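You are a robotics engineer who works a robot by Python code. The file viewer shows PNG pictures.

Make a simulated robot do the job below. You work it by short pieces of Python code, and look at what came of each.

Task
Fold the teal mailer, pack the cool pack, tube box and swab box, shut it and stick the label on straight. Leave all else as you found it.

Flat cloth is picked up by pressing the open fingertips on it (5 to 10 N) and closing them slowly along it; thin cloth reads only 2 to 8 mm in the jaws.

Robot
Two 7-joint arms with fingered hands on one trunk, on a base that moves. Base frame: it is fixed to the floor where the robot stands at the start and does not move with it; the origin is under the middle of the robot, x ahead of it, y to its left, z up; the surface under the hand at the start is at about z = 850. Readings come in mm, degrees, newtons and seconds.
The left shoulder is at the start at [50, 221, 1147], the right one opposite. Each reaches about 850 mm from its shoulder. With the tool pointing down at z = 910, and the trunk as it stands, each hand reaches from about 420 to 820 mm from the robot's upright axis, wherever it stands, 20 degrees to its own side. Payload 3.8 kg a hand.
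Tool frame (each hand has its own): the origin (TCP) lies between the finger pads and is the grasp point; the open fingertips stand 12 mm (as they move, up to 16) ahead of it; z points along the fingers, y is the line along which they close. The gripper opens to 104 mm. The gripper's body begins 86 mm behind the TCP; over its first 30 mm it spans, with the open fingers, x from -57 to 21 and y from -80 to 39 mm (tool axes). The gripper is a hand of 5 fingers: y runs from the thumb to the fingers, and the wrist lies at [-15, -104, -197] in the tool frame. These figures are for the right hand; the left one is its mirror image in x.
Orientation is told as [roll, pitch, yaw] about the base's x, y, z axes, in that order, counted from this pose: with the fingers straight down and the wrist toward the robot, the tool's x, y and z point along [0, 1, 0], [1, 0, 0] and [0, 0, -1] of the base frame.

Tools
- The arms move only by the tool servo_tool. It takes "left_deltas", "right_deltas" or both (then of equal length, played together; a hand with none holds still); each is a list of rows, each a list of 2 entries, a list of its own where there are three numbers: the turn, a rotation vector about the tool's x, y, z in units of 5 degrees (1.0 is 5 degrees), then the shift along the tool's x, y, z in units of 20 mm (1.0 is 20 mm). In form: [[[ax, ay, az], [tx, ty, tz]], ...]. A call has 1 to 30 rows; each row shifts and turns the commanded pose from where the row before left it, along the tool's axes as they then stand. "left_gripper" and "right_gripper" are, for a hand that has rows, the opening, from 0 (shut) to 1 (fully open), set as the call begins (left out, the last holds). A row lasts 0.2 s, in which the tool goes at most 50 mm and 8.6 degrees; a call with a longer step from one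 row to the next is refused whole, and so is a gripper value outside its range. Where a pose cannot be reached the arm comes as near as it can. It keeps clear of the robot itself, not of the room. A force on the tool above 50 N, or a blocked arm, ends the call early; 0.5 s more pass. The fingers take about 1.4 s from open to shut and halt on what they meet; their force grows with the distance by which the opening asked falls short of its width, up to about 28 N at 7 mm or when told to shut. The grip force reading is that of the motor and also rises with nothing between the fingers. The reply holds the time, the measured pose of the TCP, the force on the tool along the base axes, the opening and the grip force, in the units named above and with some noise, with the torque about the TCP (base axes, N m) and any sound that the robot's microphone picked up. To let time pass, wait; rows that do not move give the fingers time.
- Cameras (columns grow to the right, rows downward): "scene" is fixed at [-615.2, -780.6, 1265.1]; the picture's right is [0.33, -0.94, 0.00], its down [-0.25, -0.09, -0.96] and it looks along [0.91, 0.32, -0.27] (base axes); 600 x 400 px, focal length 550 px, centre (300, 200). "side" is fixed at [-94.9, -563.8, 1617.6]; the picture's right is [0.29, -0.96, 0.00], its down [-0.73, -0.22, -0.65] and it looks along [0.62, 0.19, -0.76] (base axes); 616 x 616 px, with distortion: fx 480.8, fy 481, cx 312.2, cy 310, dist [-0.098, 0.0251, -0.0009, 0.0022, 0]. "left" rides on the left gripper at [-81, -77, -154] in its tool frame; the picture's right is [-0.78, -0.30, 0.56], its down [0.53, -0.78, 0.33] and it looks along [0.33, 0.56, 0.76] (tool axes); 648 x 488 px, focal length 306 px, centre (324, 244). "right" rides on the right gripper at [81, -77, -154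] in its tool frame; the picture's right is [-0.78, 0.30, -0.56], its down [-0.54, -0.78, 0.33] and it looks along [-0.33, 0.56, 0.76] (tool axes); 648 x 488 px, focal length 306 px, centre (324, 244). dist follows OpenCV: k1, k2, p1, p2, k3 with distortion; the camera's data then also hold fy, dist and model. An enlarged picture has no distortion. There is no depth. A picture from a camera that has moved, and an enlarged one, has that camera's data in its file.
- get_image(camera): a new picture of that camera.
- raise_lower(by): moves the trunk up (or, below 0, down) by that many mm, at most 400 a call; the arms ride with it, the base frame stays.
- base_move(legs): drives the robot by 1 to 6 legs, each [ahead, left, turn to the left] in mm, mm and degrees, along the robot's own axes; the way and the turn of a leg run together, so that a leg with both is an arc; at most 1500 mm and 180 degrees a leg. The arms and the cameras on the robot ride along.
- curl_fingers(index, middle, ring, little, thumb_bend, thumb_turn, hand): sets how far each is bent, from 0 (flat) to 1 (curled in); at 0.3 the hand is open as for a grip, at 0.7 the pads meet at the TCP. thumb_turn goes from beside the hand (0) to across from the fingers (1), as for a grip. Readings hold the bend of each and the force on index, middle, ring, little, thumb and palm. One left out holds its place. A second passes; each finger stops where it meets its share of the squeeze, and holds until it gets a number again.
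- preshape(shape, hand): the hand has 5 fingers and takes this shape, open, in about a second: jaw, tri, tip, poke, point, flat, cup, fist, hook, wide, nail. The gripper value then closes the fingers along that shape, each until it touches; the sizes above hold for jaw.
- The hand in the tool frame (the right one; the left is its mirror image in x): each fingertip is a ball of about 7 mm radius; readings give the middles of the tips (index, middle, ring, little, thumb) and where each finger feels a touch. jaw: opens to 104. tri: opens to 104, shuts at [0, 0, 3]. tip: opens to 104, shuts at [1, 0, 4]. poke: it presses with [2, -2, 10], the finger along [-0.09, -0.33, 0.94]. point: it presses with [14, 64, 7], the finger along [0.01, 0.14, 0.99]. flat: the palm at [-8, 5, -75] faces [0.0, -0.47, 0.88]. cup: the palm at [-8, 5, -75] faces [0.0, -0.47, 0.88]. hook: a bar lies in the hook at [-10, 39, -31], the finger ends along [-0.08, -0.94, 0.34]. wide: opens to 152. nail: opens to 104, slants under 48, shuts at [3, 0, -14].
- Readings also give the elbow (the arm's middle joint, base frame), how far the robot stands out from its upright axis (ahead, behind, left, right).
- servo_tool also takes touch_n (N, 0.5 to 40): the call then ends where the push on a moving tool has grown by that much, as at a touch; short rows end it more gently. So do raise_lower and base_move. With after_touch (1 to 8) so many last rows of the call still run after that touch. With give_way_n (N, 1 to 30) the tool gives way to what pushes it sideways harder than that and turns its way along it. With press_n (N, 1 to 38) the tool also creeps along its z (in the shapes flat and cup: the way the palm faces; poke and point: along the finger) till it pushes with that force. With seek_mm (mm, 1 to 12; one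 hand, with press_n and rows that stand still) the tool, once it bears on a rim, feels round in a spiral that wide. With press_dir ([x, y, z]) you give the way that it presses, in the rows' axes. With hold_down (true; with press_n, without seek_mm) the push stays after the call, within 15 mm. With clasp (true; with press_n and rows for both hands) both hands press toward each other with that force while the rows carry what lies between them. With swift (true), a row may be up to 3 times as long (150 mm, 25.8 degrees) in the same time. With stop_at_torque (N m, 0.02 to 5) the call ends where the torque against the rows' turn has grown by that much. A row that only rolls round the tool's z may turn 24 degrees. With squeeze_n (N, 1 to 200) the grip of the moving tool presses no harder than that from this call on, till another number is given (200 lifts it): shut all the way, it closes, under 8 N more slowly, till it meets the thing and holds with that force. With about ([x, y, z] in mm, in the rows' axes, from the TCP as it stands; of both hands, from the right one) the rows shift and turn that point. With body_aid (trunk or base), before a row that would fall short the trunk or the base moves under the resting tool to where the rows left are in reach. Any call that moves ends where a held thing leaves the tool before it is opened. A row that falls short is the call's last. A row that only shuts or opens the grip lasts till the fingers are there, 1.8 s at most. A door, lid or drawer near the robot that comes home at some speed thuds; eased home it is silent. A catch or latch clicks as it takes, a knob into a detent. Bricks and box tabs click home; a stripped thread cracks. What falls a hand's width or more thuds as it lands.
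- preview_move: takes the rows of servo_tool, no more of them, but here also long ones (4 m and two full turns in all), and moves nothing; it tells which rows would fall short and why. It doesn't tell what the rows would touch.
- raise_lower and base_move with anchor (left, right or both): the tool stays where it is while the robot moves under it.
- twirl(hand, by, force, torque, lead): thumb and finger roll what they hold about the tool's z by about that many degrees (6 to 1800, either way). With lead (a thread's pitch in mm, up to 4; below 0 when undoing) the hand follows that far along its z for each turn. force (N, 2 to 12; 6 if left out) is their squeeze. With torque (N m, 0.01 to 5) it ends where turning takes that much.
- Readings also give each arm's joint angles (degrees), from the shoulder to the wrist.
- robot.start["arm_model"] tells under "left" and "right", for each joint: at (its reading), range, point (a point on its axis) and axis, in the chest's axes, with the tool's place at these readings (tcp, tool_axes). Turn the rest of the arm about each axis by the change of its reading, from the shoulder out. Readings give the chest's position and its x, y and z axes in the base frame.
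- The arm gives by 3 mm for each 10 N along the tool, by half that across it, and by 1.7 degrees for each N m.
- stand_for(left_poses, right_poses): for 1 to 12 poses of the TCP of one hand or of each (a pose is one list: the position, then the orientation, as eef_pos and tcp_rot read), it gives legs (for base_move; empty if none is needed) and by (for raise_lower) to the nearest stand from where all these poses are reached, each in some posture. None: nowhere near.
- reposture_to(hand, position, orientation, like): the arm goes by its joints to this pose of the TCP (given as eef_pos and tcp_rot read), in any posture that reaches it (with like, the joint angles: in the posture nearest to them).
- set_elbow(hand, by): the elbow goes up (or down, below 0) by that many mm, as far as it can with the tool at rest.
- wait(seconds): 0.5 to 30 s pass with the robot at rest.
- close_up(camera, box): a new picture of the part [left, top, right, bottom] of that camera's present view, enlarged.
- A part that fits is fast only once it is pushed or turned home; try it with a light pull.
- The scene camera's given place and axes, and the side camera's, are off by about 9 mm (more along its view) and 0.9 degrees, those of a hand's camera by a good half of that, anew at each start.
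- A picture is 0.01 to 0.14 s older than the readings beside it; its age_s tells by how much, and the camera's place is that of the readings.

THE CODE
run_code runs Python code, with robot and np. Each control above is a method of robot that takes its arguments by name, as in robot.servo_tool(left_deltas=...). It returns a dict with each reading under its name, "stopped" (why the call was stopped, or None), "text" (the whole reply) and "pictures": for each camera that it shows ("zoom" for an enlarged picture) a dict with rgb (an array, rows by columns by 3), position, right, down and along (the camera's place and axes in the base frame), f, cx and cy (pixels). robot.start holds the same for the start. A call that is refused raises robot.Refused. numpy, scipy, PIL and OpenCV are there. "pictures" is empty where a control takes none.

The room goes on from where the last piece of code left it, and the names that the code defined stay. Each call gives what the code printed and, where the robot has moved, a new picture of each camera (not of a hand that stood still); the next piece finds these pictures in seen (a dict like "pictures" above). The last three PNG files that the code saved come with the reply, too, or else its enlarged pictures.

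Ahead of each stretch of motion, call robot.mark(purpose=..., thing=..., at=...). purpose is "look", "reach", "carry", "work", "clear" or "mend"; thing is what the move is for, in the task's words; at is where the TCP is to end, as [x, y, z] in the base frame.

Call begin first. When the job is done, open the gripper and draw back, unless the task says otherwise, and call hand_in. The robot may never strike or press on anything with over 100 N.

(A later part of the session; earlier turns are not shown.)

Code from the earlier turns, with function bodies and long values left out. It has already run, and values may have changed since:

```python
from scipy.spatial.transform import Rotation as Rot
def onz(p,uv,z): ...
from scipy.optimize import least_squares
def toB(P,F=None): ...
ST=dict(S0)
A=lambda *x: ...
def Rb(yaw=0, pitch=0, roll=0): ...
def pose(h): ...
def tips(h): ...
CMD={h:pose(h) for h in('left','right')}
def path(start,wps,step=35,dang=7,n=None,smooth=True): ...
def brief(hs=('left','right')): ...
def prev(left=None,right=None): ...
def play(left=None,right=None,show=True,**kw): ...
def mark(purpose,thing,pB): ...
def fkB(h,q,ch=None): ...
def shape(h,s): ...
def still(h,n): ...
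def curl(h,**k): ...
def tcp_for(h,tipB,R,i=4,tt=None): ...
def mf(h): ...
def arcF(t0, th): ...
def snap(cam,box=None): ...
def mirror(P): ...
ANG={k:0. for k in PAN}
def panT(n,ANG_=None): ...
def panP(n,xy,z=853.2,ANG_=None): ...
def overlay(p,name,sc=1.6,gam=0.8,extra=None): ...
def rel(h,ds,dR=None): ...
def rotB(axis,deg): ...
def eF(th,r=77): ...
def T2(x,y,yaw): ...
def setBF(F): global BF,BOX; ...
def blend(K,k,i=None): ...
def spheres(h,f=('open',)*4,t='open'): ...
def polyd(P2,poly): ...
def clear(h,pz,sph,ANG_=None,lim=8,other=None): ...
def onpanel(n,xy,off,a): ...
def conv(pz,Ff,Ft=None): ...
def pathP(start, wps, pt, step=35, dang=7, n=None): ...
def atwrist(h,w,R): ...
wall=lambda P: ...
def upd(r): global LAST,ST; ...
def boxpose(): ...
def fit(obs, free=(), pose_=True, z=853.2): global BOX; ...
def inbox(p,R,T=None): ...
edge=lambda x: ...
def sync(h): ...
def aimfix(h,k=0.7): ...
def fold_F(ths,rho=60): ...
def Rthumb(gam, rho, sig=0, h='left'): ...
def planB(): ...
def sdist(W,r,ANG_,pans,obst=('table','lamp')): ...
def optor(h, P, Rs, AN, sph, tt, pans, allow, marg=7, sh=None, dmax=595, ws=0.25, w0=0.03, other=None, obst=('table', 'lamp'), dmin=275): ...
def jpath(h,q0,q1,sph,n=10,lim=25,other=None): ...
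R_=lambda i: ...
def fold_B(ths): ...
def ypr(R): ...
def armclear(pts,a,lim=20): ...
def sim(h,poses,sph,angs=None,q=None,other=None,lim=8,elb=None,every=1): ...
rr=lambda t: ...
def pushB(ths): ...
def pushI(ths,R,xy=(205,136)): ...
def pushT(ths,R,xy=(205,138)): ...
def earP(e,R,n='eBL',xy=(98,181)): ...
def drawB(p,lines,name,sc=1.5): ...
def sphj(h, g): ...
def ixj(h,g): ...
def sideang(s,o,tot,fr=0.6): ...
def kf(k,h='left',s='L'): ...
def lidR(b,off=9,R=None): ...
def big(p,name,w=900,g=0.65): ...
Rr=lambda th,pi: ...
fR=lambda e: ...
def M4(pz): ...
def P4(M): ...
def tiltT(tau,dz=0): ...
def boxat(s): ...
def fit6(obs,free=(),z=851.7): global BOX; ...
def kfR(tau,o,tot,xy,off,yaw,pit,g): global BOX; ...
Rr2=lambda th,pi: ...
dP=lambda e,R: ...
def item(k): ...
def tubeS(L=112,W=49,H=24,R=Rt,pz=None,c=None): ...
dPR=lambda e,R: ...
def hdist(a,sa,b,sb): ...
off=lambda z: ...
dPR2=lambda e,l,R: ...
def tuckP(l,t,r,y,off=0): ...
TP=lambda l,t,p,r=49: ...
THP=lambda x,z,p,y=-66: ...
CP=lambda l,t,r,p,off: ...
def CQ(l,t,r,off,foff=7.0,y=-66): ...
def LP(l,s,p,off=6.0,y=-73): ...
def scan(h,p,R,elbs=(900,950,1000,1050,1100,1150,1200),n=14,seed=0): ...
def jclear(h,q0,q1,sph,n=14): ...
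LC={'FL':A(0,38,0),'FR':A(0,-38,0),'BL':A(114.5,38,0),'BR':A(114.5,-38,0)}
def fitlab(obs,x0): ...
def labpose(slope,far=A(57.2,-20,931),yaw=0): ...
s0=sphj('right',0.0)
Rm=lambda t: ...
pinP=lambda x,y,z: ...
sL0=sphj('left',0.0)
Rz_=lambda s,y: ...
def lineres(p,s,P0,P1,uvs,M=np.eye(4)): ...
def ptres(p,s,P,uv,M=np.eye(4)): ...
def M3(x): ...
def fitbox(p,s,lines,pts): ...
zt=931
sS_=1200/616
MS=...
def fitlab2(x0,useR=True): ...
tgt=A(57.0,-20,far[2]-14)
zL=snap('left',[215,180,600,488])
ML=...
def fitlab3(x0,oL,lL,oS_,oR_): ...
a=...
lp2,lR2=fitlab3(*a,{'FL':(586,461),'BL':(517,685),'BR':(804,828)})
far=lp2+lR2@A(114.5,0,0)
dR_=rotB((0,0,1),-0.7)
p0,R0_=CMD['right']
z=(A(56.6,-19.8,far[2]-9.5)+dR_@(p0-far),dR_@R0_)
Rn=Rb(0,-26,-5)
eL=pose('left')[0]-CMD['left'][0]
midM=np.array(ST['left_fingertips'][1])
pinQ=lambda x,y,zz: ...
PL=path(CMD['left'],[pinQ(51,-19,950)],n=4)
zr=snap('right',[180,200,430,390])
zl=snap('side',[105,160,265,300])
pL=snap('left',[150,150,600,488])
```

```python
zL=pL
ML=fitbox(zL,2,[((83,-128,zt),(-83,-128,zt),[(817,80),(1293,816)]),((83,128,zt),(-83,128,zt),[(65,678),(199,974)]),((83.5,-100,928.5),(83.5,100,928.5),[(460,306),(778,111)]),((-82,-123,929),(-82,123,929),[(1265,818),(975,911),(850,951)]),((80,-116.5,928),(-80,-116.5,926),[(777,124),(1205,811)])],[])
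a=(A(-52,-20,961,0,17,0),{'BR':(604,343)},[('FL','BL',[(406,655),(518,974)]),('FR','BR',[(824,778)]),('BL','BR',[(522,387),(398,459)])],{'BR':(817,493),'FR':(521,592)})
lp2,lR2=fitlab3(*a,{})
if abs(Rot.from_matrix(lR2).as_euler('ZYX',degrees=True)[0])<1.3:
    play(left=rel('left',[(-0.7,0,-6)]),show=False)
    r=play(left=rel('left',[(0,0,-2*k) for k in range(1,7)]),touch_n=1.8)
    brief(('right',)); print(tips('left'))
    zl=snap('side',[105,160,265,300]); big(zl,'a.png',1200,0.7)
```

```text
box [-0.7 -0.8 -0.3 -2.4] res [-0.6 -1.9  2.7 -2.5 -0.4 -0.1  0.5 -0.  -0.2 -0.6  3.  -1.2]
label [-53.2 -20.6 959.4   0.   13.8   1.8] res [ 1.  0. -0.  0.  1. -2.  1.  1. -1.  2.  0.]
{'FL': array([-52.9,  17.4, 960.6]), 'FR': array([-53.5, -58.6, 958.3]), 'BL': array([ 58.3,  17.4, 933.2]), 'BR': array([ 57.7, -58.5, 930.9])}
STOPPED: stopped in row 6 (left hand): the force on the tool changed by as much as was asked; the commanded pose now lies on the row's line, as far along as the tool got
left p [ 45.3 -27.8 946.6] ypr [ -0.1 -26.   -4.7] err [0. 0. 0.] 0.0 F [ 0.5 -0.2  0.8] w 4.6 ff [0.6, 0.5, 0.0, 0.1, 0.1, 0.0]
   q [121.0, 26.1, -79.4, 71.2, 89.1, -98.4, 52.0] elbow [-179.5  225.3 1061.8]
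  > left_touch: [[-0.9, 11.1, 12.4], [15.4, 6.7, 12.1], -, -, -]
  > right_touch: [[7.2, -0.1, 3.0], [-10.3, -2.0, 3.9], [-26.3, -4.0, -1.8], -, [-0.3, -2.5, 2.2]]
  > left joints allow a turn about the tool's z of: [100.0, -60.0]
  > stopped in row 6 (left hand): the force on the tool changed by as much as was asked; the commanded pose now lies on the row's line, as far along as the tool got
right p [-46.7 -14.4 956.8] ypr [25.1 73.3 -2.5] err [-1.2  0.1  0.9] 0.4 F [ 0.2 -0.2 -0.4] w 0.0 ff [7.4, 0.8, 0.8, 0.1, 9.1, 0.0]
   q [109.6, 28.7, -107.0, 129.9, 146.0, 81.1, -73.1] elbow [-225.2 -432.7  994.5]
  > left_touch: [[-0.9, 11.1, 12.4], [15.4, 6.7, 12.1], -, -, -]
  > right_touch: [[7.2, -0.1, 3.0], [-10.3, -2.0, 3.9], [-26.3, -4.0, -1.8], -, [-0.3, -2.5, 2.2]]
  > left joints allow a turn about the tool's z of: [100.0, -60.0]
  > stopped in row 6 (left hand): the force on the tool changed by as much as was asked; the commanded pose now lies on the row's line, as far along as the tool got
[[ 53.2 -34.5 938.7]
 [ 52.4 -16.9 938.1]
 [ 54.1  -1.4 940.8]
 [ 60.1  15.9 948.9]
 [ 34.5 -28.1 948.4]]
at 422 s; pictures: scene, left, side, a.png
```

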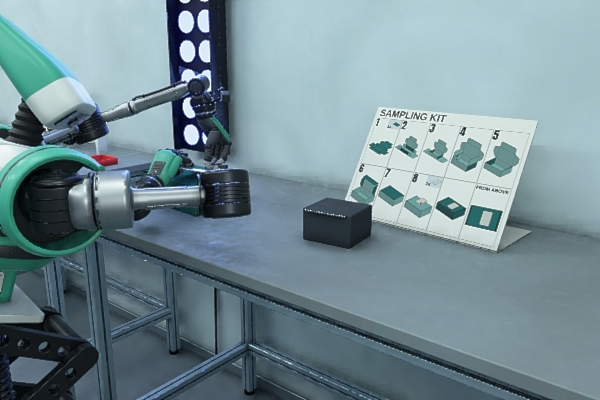

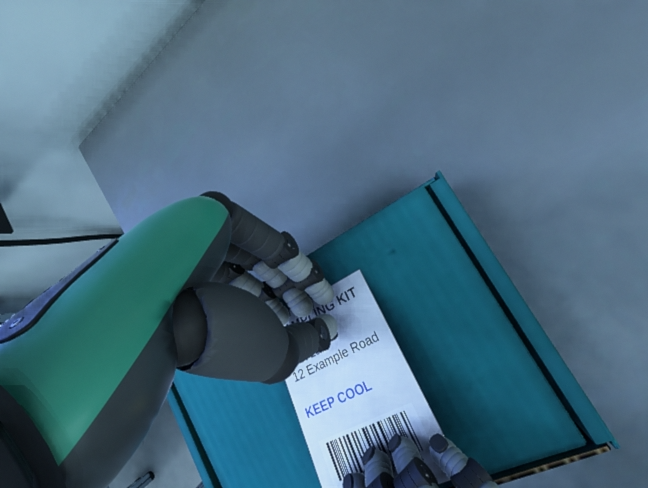

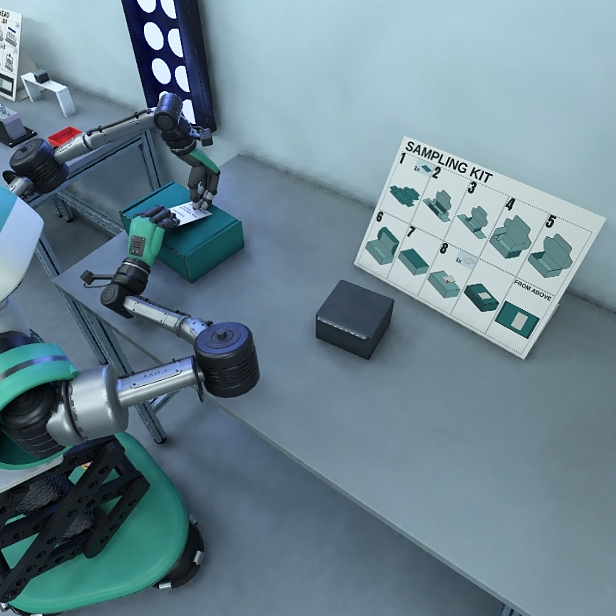

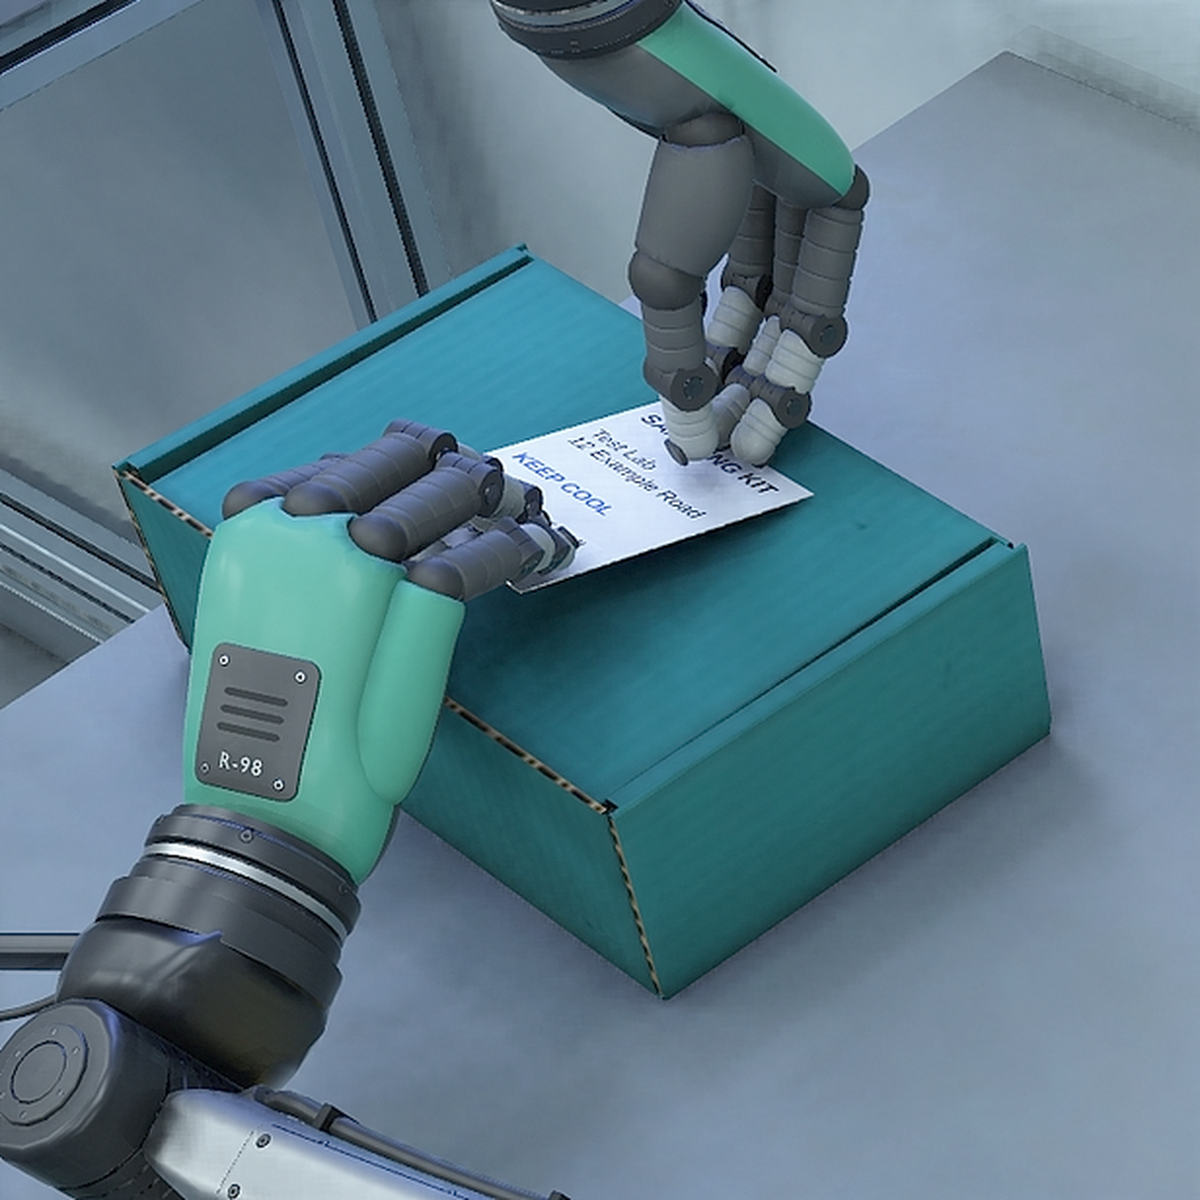

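```python
play(left=rel('left',[(0,0,-1.3),(0,0,-2.6)]))
mark('clear','label',CMD['right'][0]+A(-45,0,5))
play(right=rel('right',[(0,0,1),(0.3,0,3)]),right_gripper=0.14,show=False)
r=play(right=rel('right',[(-5,0,0),(-12,0,-1),(-20,0,-1),(-30,0,1)]))
brief(('left',))
zl=snap('side',[105,160,265,300]); big(zl,'a.png',1200,0.7)
zL=snap('left',[150,150,640,488]); big(zL,'b.png',1296,0.8)
zr=snap('right',[180,200,430,390]); big(zr,'c.png',1100,0.7)
```

```text
left p [ 44.  -27.5 945.7] ypr [ -0.3 -26.1  -5.1] err [-1.3  0.3  1.7] 0.4 F [2.9 0.2 5.5] w 6.0 ff [4.4, 2.1, 0.0, 0.0, 0.0, 0.0]
   q [120.6, 26.5, -79.2, 71.6, 89.2, -98.1, 52.1] elbow [-181.4  230.1 1061.2]
  > left_touch: [[-0.8, 10.2, 10.5], [14.3, 5.6, 11.4], -, -, -]
  > right_touch: [[6.6, 0.1, 2.4], [-9.3, -1.7, 4.0], [-25.8, -3.9, -1.1], -, [-0.7, -2.4, 2.4]]
  > left joints allow a turn about the tool's z of: [100.0, -60.0]
right p [-76.6 -14.4 962.1] ypr [25.3 73.3 -2.7] err [-1.4  0.   2.2] 0.3 F [ 0.   0.4 -0.5] w 14.8 ff [0.0, 0.1, 0.1, 0.1, 0.0, 0.1]
   q [108.7, 28.5, -106.5, 134.8, 146.1, 85.2, -76.7] elbow [-227.2 -431.3  989.2]
  > left_touch: [[-0.7, 12.3, 12.1], [15.1, 15.6, 9.2], -, -, -]
  > right joints allow a turn about the tool's z of: [100.0, -110.0]
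left p [ 43.6 -27.5 945.6] ypr [ -0.2 -26.1  -5. ] err [-1.8  0.3  1.6] 0.3 F [0.4 0.3 4.9] w 5.6 ff [0.5, 4.2, 0.0, 0.0, 0.0, 0.0]
   q [120.6, 26.5, -79.2, 71.6, 89.2, -98.2, 52.2] elbow [-181.4  230.1 1061.2]
  > left_touch: [[-0.7, 12.3, 12.1], [15.1, 15.6, 9.2], -, -, -]
  > right joints allow a turn about the tool's z of: [100.0, -110.0]
at 426 s; pictures: scene, right, side, a.png, b.png, c.png
```

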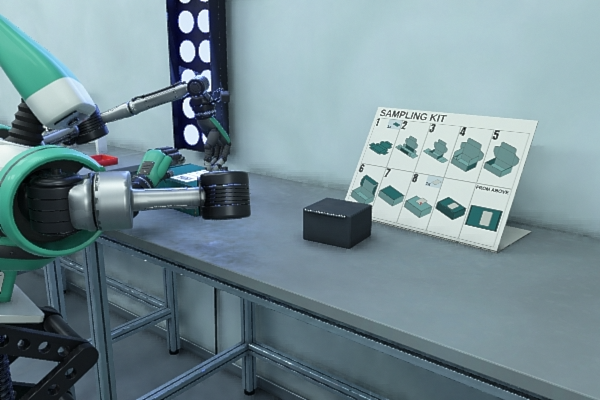

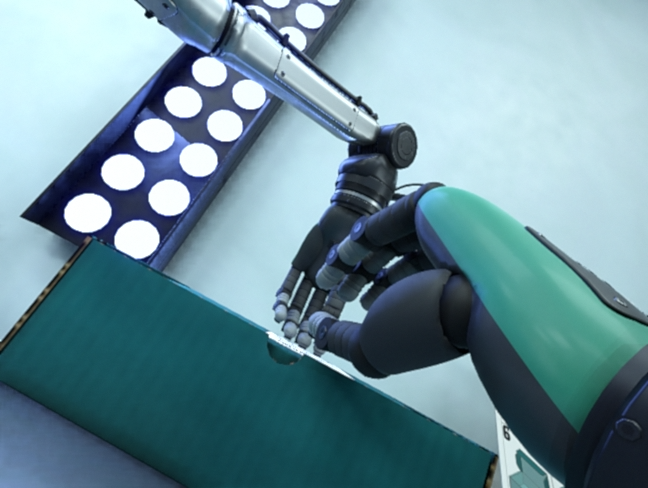

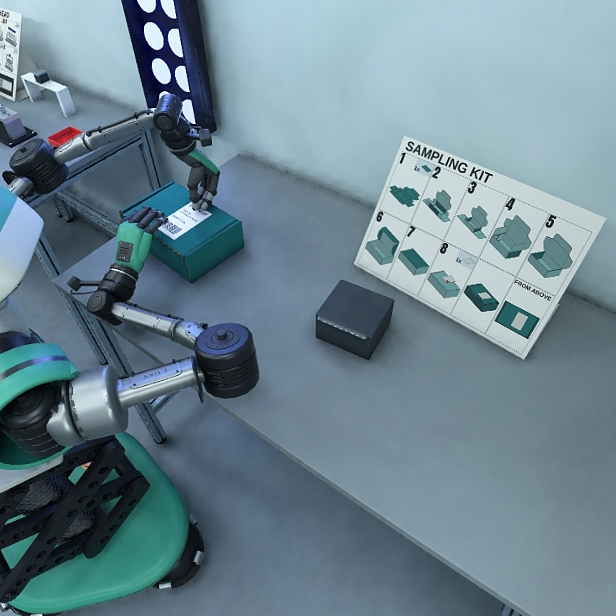

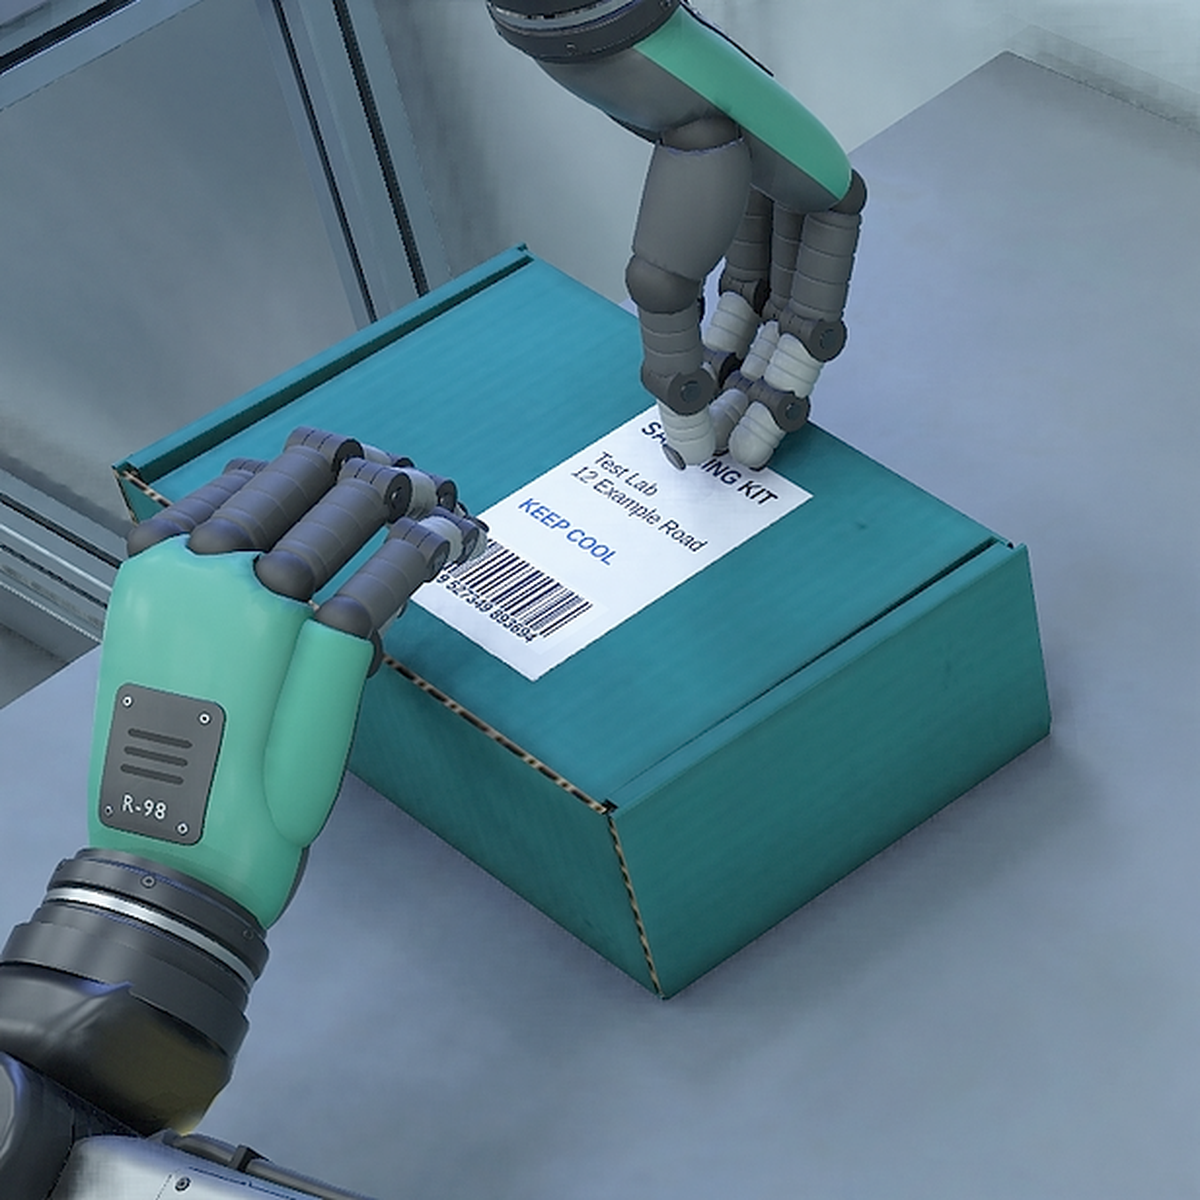

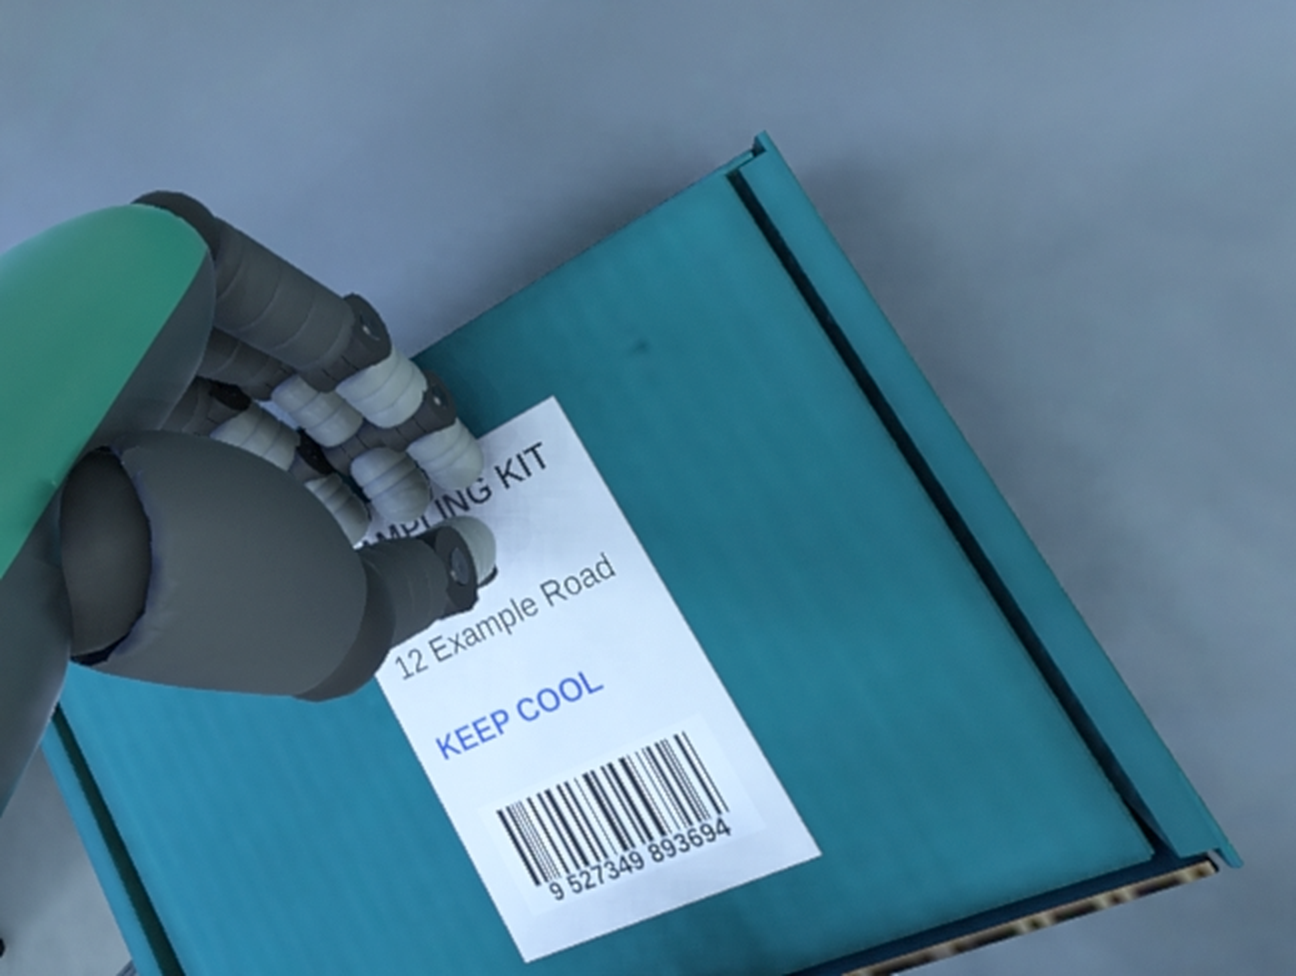

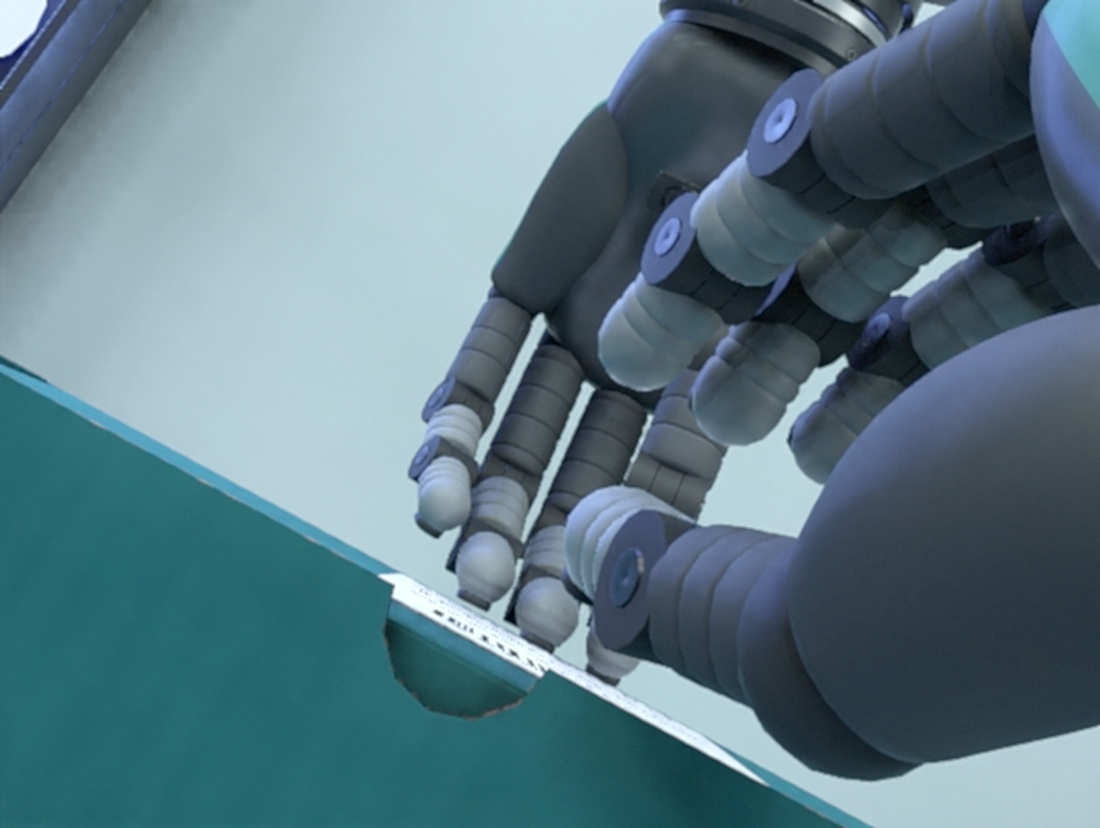

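```python
def flat(p,s,pts,z=929): return np.array([toB(onz(p,np.array(u)/s,z)) for u in pts])
def angd(a,b): d=b-a; return round(float(np.degrees(np.arctan2(d[1],d[0]))),2)
Lb=flat(zL,2,[(554,396),(821,854),(526,962),(376,678)],926.5); E_=flat(zL,2,[(726,173),(1151,857),(790,974),(410,357),(722,165),(60,706),(186,974)],926.5)
print(Lb,E_)
print('label right',angd(Lb[1],Lb[0]),'left',angd(Lb[2],Lb[3]),'front',angd(Lb[1],Lb[2])-90)
print('lid right',angd(E_[1],E_[0]),'left',angd(E_[6],E_[5]),'front',angd(E_[1],E_[2])-90,'back',angd(E_[4],E_[3])-90)
Ls_=flat(zl,sS_,[(813,495),(531,681),(413,599),(657,404),(475,516)],926); Es_=flat(zl,sS_,[(1008,541),(529,250),(613,800),(1008,553),(133,468),(517,255)],926)
print(Ls_); print('side: label',angd(Ls_[1],Ls_[0]),angd(Ls_[4],Ls_[3]),angd(Ls_[1],Ls_[2])-90,'box',angd(Es_[0],Es_[1])-90,angd(Es_[2],Es_[3]),angd(Es_[4],Es_[5]))
```

```text
[[ 55.1 -58.3 926.5]
 [-59.6 -59.1 926.5]
 [-60.   17.6 926.5]
 [ 15.1  19.2 926.5]] [[  79.3 -118.1  926.5]
 [ -80.1 -115.8  926.5]
 [ -80.3  -39.6  926.5]
 [  81.6  -30.9  926.5]
 [  81.3 -118.3  926.5]
 [  48.   117.8  926.5]
 [ -33.5  114.9  926.5]]
label right 0.4 left 1.29 front 0.29999999999999716
lid right -0.81 left 2.07 front 0.12000000000000455 back -0.21999999999999886
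[[ 58.9 -52.7 926. ]
 [-58.4 -56.7 926. ]
 [-57.9   2.8 926. ]
 [ 57.3  23.7 926. ]
 [-19.3  21.6 926. ]]
side: label 1.93 1.56 -0.4300000000000068 box -0.4099999999999966 -1.57 0.5
at 426 s; pictures: none, as the robot has not moved
```

```python
Rc=CMD['right'][1]
endR=(A(-5,-300,1025),Rz_(15,8))
PR=path(CMD['right'],[(A(-72,-40,995),Rc),(A(-25,-130,1012),Rz_(16,4)),(A(0,-210,1020),Rz_(15,6)),endR],step=36,dang=6)
s6=sphj('right',0.6)
q=sim('right',PR,s6,lim=25,every=2); print([hdist(z,s6,pose('left'),sL0)[0] for z in PR])
t=prev(right=PR); print(t[:40])
if t.startswith('every'):
    mark('clear','label',endR[0])
    play(right=PR[:2],left=rel('left',[(0,0,-1.2),(0,0,-2.4)]),show=False)
    r=play(right=PR[2:],right_gripper=0.7); brief(('left',))
    mark('work','label',CMD['left'][0]+A(-100,0,0))
    sync('left'); pd=(pose('left')[1].T@A(0,0,-1)).tolist()
    zb=snap('side',[140,180,240,260])
    r=play(left=rel('left',[(-3,-5,0),(-7,-11,0),(-13,-16,0)]),press_n=7,press_dir=pd)
    za=snap('side',[140,180,240,260]); big(zb,'a.png',900,0.7); big(za,'b.png',900,0.7)
```

```text
0 [-73. -35. 989.] q [ 112   34 -104  138  150   81  -77] e0 el [-241 -457 1006] t1~F-:25 t2~F+:15 t2~lid-:16 t2~tuck-:17 
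2 [ -43.  -95. 1005.] q [ 115   50 -105  139  148   68  -70] e0 el [-293 -516 1015]  
4 [ -16. -160. 1015.] q [ 117   64 -105  137  141   52  -60] e0 el [-351 -557 1012]  
6 [  -1. -229. 1021.] q [ 117   76 -104  133  127   38  -45] e0 el [-410 -580 1005]  
8 [  -5. -300. 1025.] q [ 117   88 -103  129  105   28  -20] e0 el [-467 -590  998]  
[81, 80, 76, 69, 74, 89, 114, 145, 177]
every row is in reach
right fingertips a
right p [  -5.2 -304.  1024.6] ypr [29.7 75.9 -1.6] err [-0.2 -4.  -0.4] 0.4 F [-0.   0.5  0.6] w 73.0 ff [0.1, 0.0, 0.0, 0.0, 0.0, 0.0]
   q [112.6, 87.9, -99.5, 128.7, 103.1, 28.7, -18.4] elbow [-466.6 -589.8  999.3]
  > left_touch: [[-1.1, 10.5, 12.2], [14.3, 13.8, 8.5], -, -, -]
  > right joints allow a turn about the tool's z of: [40.0, -280.0]
left p [ 44.6 -28.3 944. ] ypr [ -0.2 -25.9  -5. ] err [-0.7 -0.6  2.4] 0.3 F [0.7 0.9 8.5] w 5.7 ff [0.8, 8.0, 0.1, 0.1, 0.0, 0.0]
   q [120.4, 26.5, -79.3, 71.8, 89.0, -97.9, 52.2] elbow [-180.3  229.1 1061.7]
  > left_touch: [[-1.1, 10.5, 12.2], [14.3, 13.8, 8.5], -, -, -]
  > right joints allow a turn about the tool's z of: [40.0, -280.0]
left p [ 32.7 -42.6 946.6] ypr [ -0.1 -25.9  -4.9] err [0. 0. 0.] 0.0 F [1.8 1.9 6.4] w 6.3 ff [0.1, 6.8, 0.1, 0.0, 0.0, 0.1]
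   q [120.4, 25.8, -78.9, 74.2, 89.1, -98.4, 55.4] elbow [-180.7  226.3 1062.1]
  > left_touch: [-, [14.7, 14.6, 8.6], -, -, -]
  > left joints allow a turn about the tool's z of: [100.0, -60.0]
at 430 s; pictures: scene, right, left, side, a.png, b.png
```

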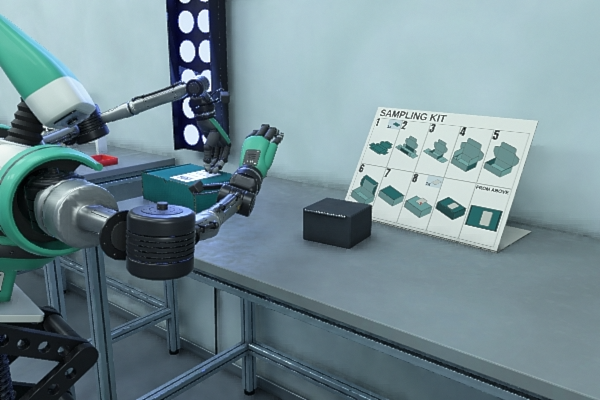

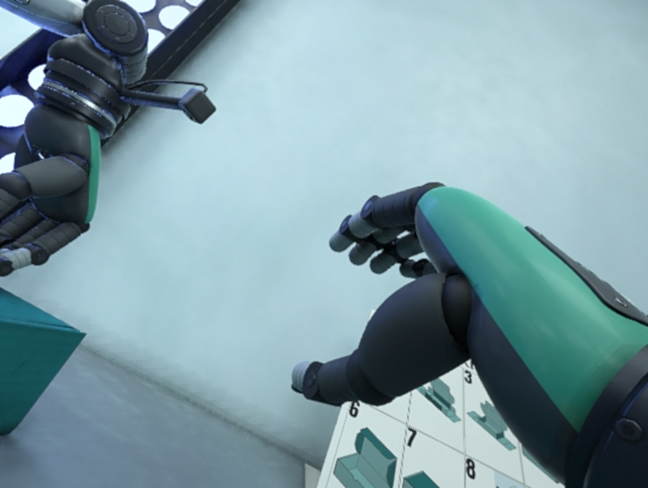

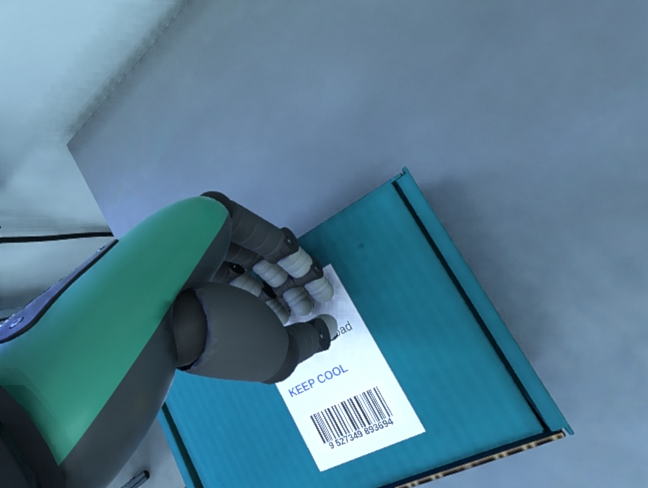

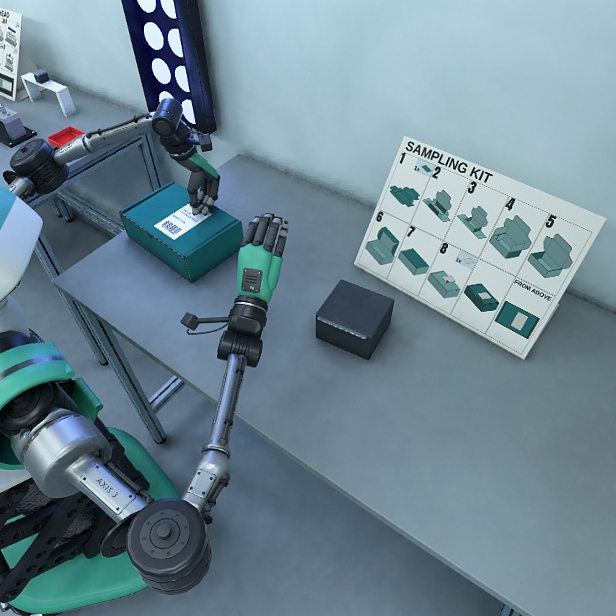

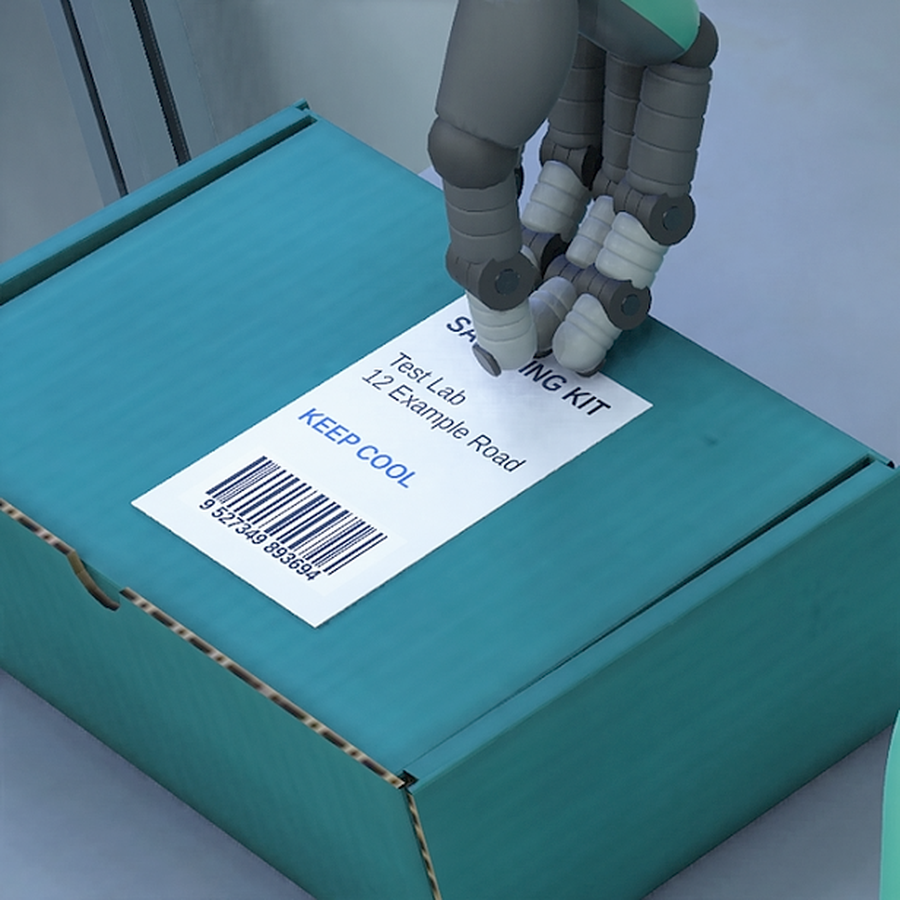

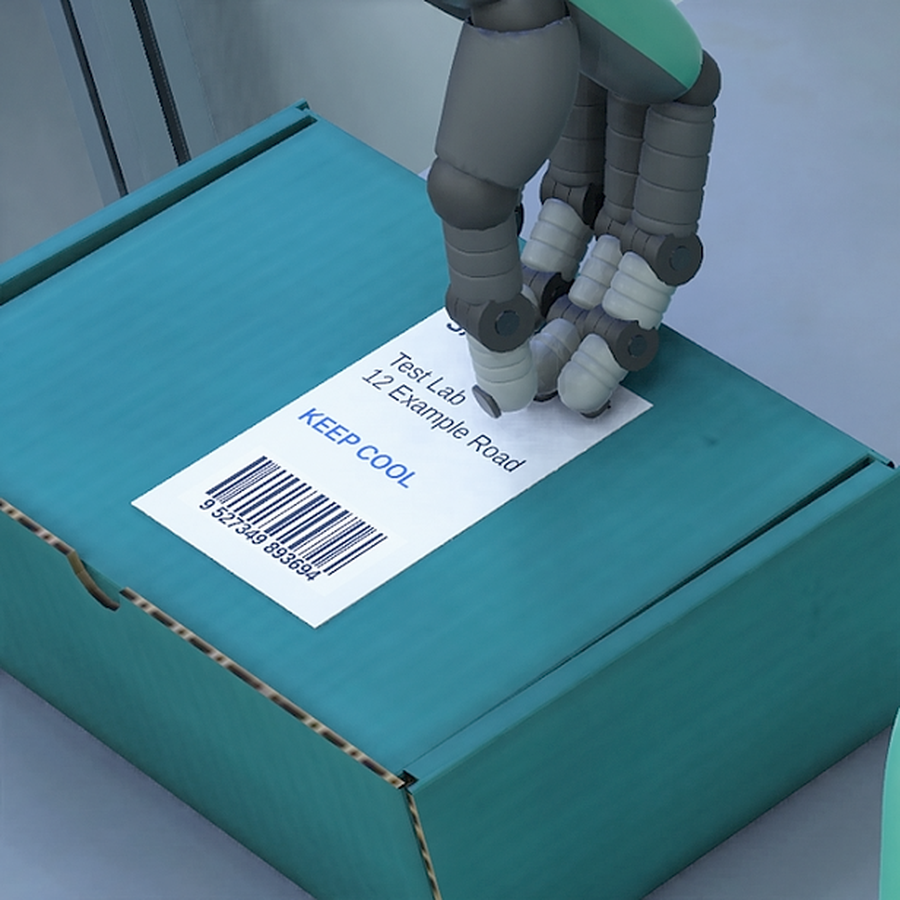

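```python
sync('left'); p0,R0_=CMD['left']; m0=tips('left')[1]; print(m0)
W_=lambda x,y:(p0+A(x-m0[0],y-m0[1],0),R0_)
P=path(CMD['left'],[W_(28,-40),W_(-46,-40),W_(-51,-31),W_(-46,-21),W_(42,-21),W_(48,-11),W_(42,0),W_(-50,0)],step=17)
print(len(P)); q=sim('left',P,sL0,lim=1,every=4,other=(s6,pose('right')))
t=prev(left=P); print(t[:40])
if t.startswith('every'):
    mark('work','label',P[-1][0])
    r=play(left=P,press_n=9,press_dir=pd); print(tips('left'))
    za=snap('side',[140,180,240,260]); big(za,'b.png',900,0.7)
```

```text
[ 39.5 -32.3 937. ]
19
0 [ 19. -50. 947.] q [120  26 -79  77  90 -99  58] e0 el [-182  227 1062]  
4 [-47. -50. 947.] q [ 120   33  -77   95   93 -100   69] e0 el [-194  260 1059]  
8 [-14. -31. 947.] q [ 120   33  -77   88   91 -100   62] e0 el [-193  260 1058]  
12 [ 39. -16. 947.] q [120  29 -79  74  89 -99  53] e0 el [-186  240 1060]  
16 [-24. -10. 947.] q [ 120   37  -77   92   92 -100   62] e0 el [-203  280 1055]  
18 [-57. -10. 947.] q [ 120   40  -76  100   94 -101   68] e0 el [-211  295 1055]  
every row is in reach
left fingertips at
left p [-56.9 -10.9 944.3] ypr [  0.1 -25.6  -5. ] err [0. 0. 0.] 0.0 F [ 2.5 -0.2  5.1] w 6.2 ff [0.0, 5.2, 0.0, 0.0, 0.0, 0.1]
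   q [115.9, 40.0, -71.3, 101.2, 91.0, -103.3, 68.0] elbow [-205.9  292.6 1042.5]
  > left_touch: [-, [13.8, 16.6, 9.4], -, -, -]
  > left joints allow a turn about the tool's z of: [130.0, -90.0]
[[-49.6 -17.6 936.3]
 [-48.9   0.2 934.3]
 [-47.9  16.6 937.6]
 [-42.4  32.9 946.5]
 [-67.7 -11.3 946.1]]
at 435 s; pictures: scene, left, side, b.png
```

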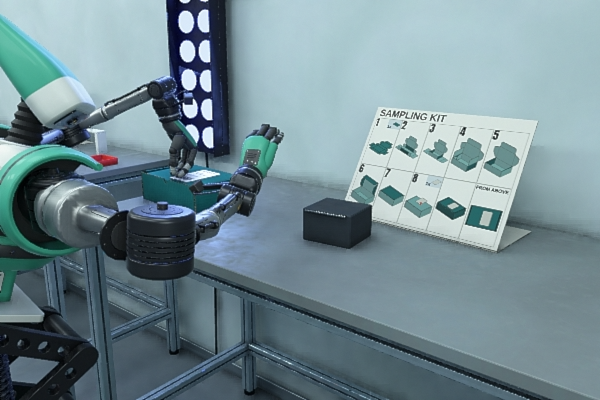

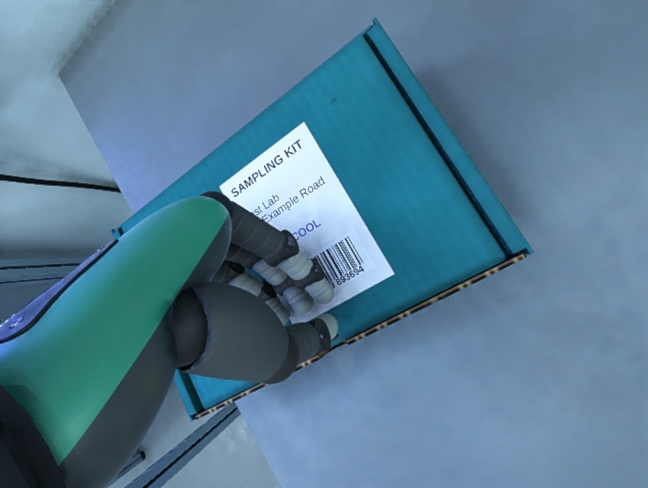

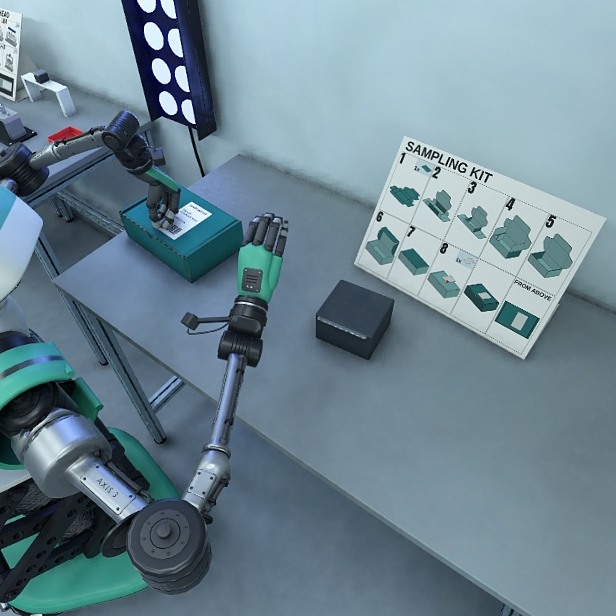

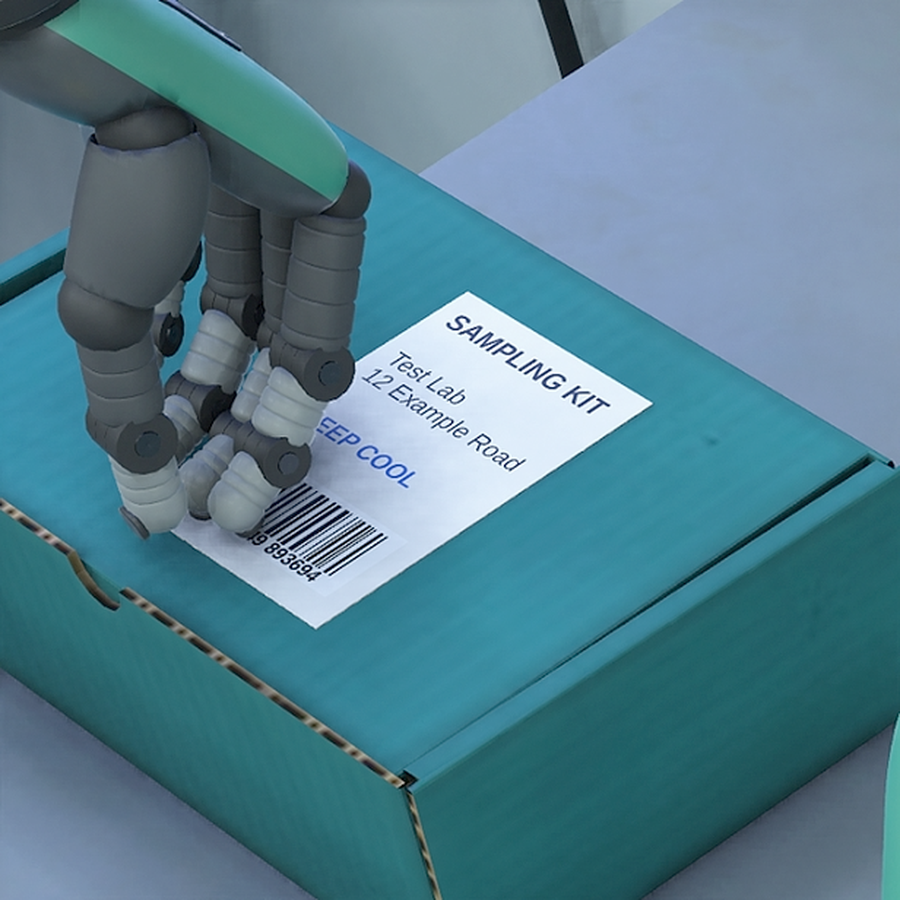

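```python
sync('left'); p0,R0_=CMD['left']
endL=(A(-95,150,1050),Rb(-5,-6,-18))
up=[(p0+A(0,0,10),R0_),(p0+A(-1,3,32),R0_)]
P=path(up[-1],[(A(-70,50,1025),Rb(-2,-18,-10)),endL],step=32,dang=6)
q=sim('left',up+P,sphj('left',0.7),lim=25,every=2)
t=prev(left=up+P); print(t[:40])
if t.startswith('every'):
    mark('clear','label',endL[0])
    play(left=up,show=False)
    r=play(left=P,left_gripper=0.7)
    zl=snap('side',[105,165,265,300]); big(zl,'a.png',1200,0.7)
    zL=snap('left'); big(zL,'b.png',1296,0.8)
    zs=snap('scene',[130,150,260,230]); big(zs,'c.png',1200,0.7)
```

```text
0 [-57. -11. 954.] q [ 117   39  -71  100   92 -104   68] e0 el [-206  290 1045] i2~lid-:16 i3~lid-:-2 m2~lid-:12 m3~lid-:-4 r2~lid-:14 r3~lid-:-2 l3~lid-:12 
2 [-63.  15. 996.] q [ 120   44  -67  101   94 -106   66] e0 el [-220  309 1056]  
4 [ -73.   64. 1028.] q [ 121   54  -62  107   96 -104   62] e0 el [-256  352 1054]  
6 [ -88.  121. 1043.] q [119  69 -57 114  99 -98  54] e0 el [-315  398 1039]  
7 [ -95.  150. 1050.] q [118  76 -55 115 102 -95  49] e0 el [-348  415 1032]  
every row is in reach
left fingertips at
left p [ -95.3  150.2 1045.3] ypr [ -5.3  -6.4 -18.3] err [-0.3  0.2 -4.7] 0.5 F [-0.8  0.5 -0.2] w 71.8 ff [0.0, 0.0, 0.0, 0.0, 0.0, 0.1]
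   q [121.4, 77.3, -59.2, 115.5, 103.3, -93.3, 49.0] elbow [-350.9  416.9 1035.2]
  > left joints allow a turn about the tool's z of: [120.0, -80.0]
at 437 s; pictures: scene, left, side, a.png, b.png, c.png
```

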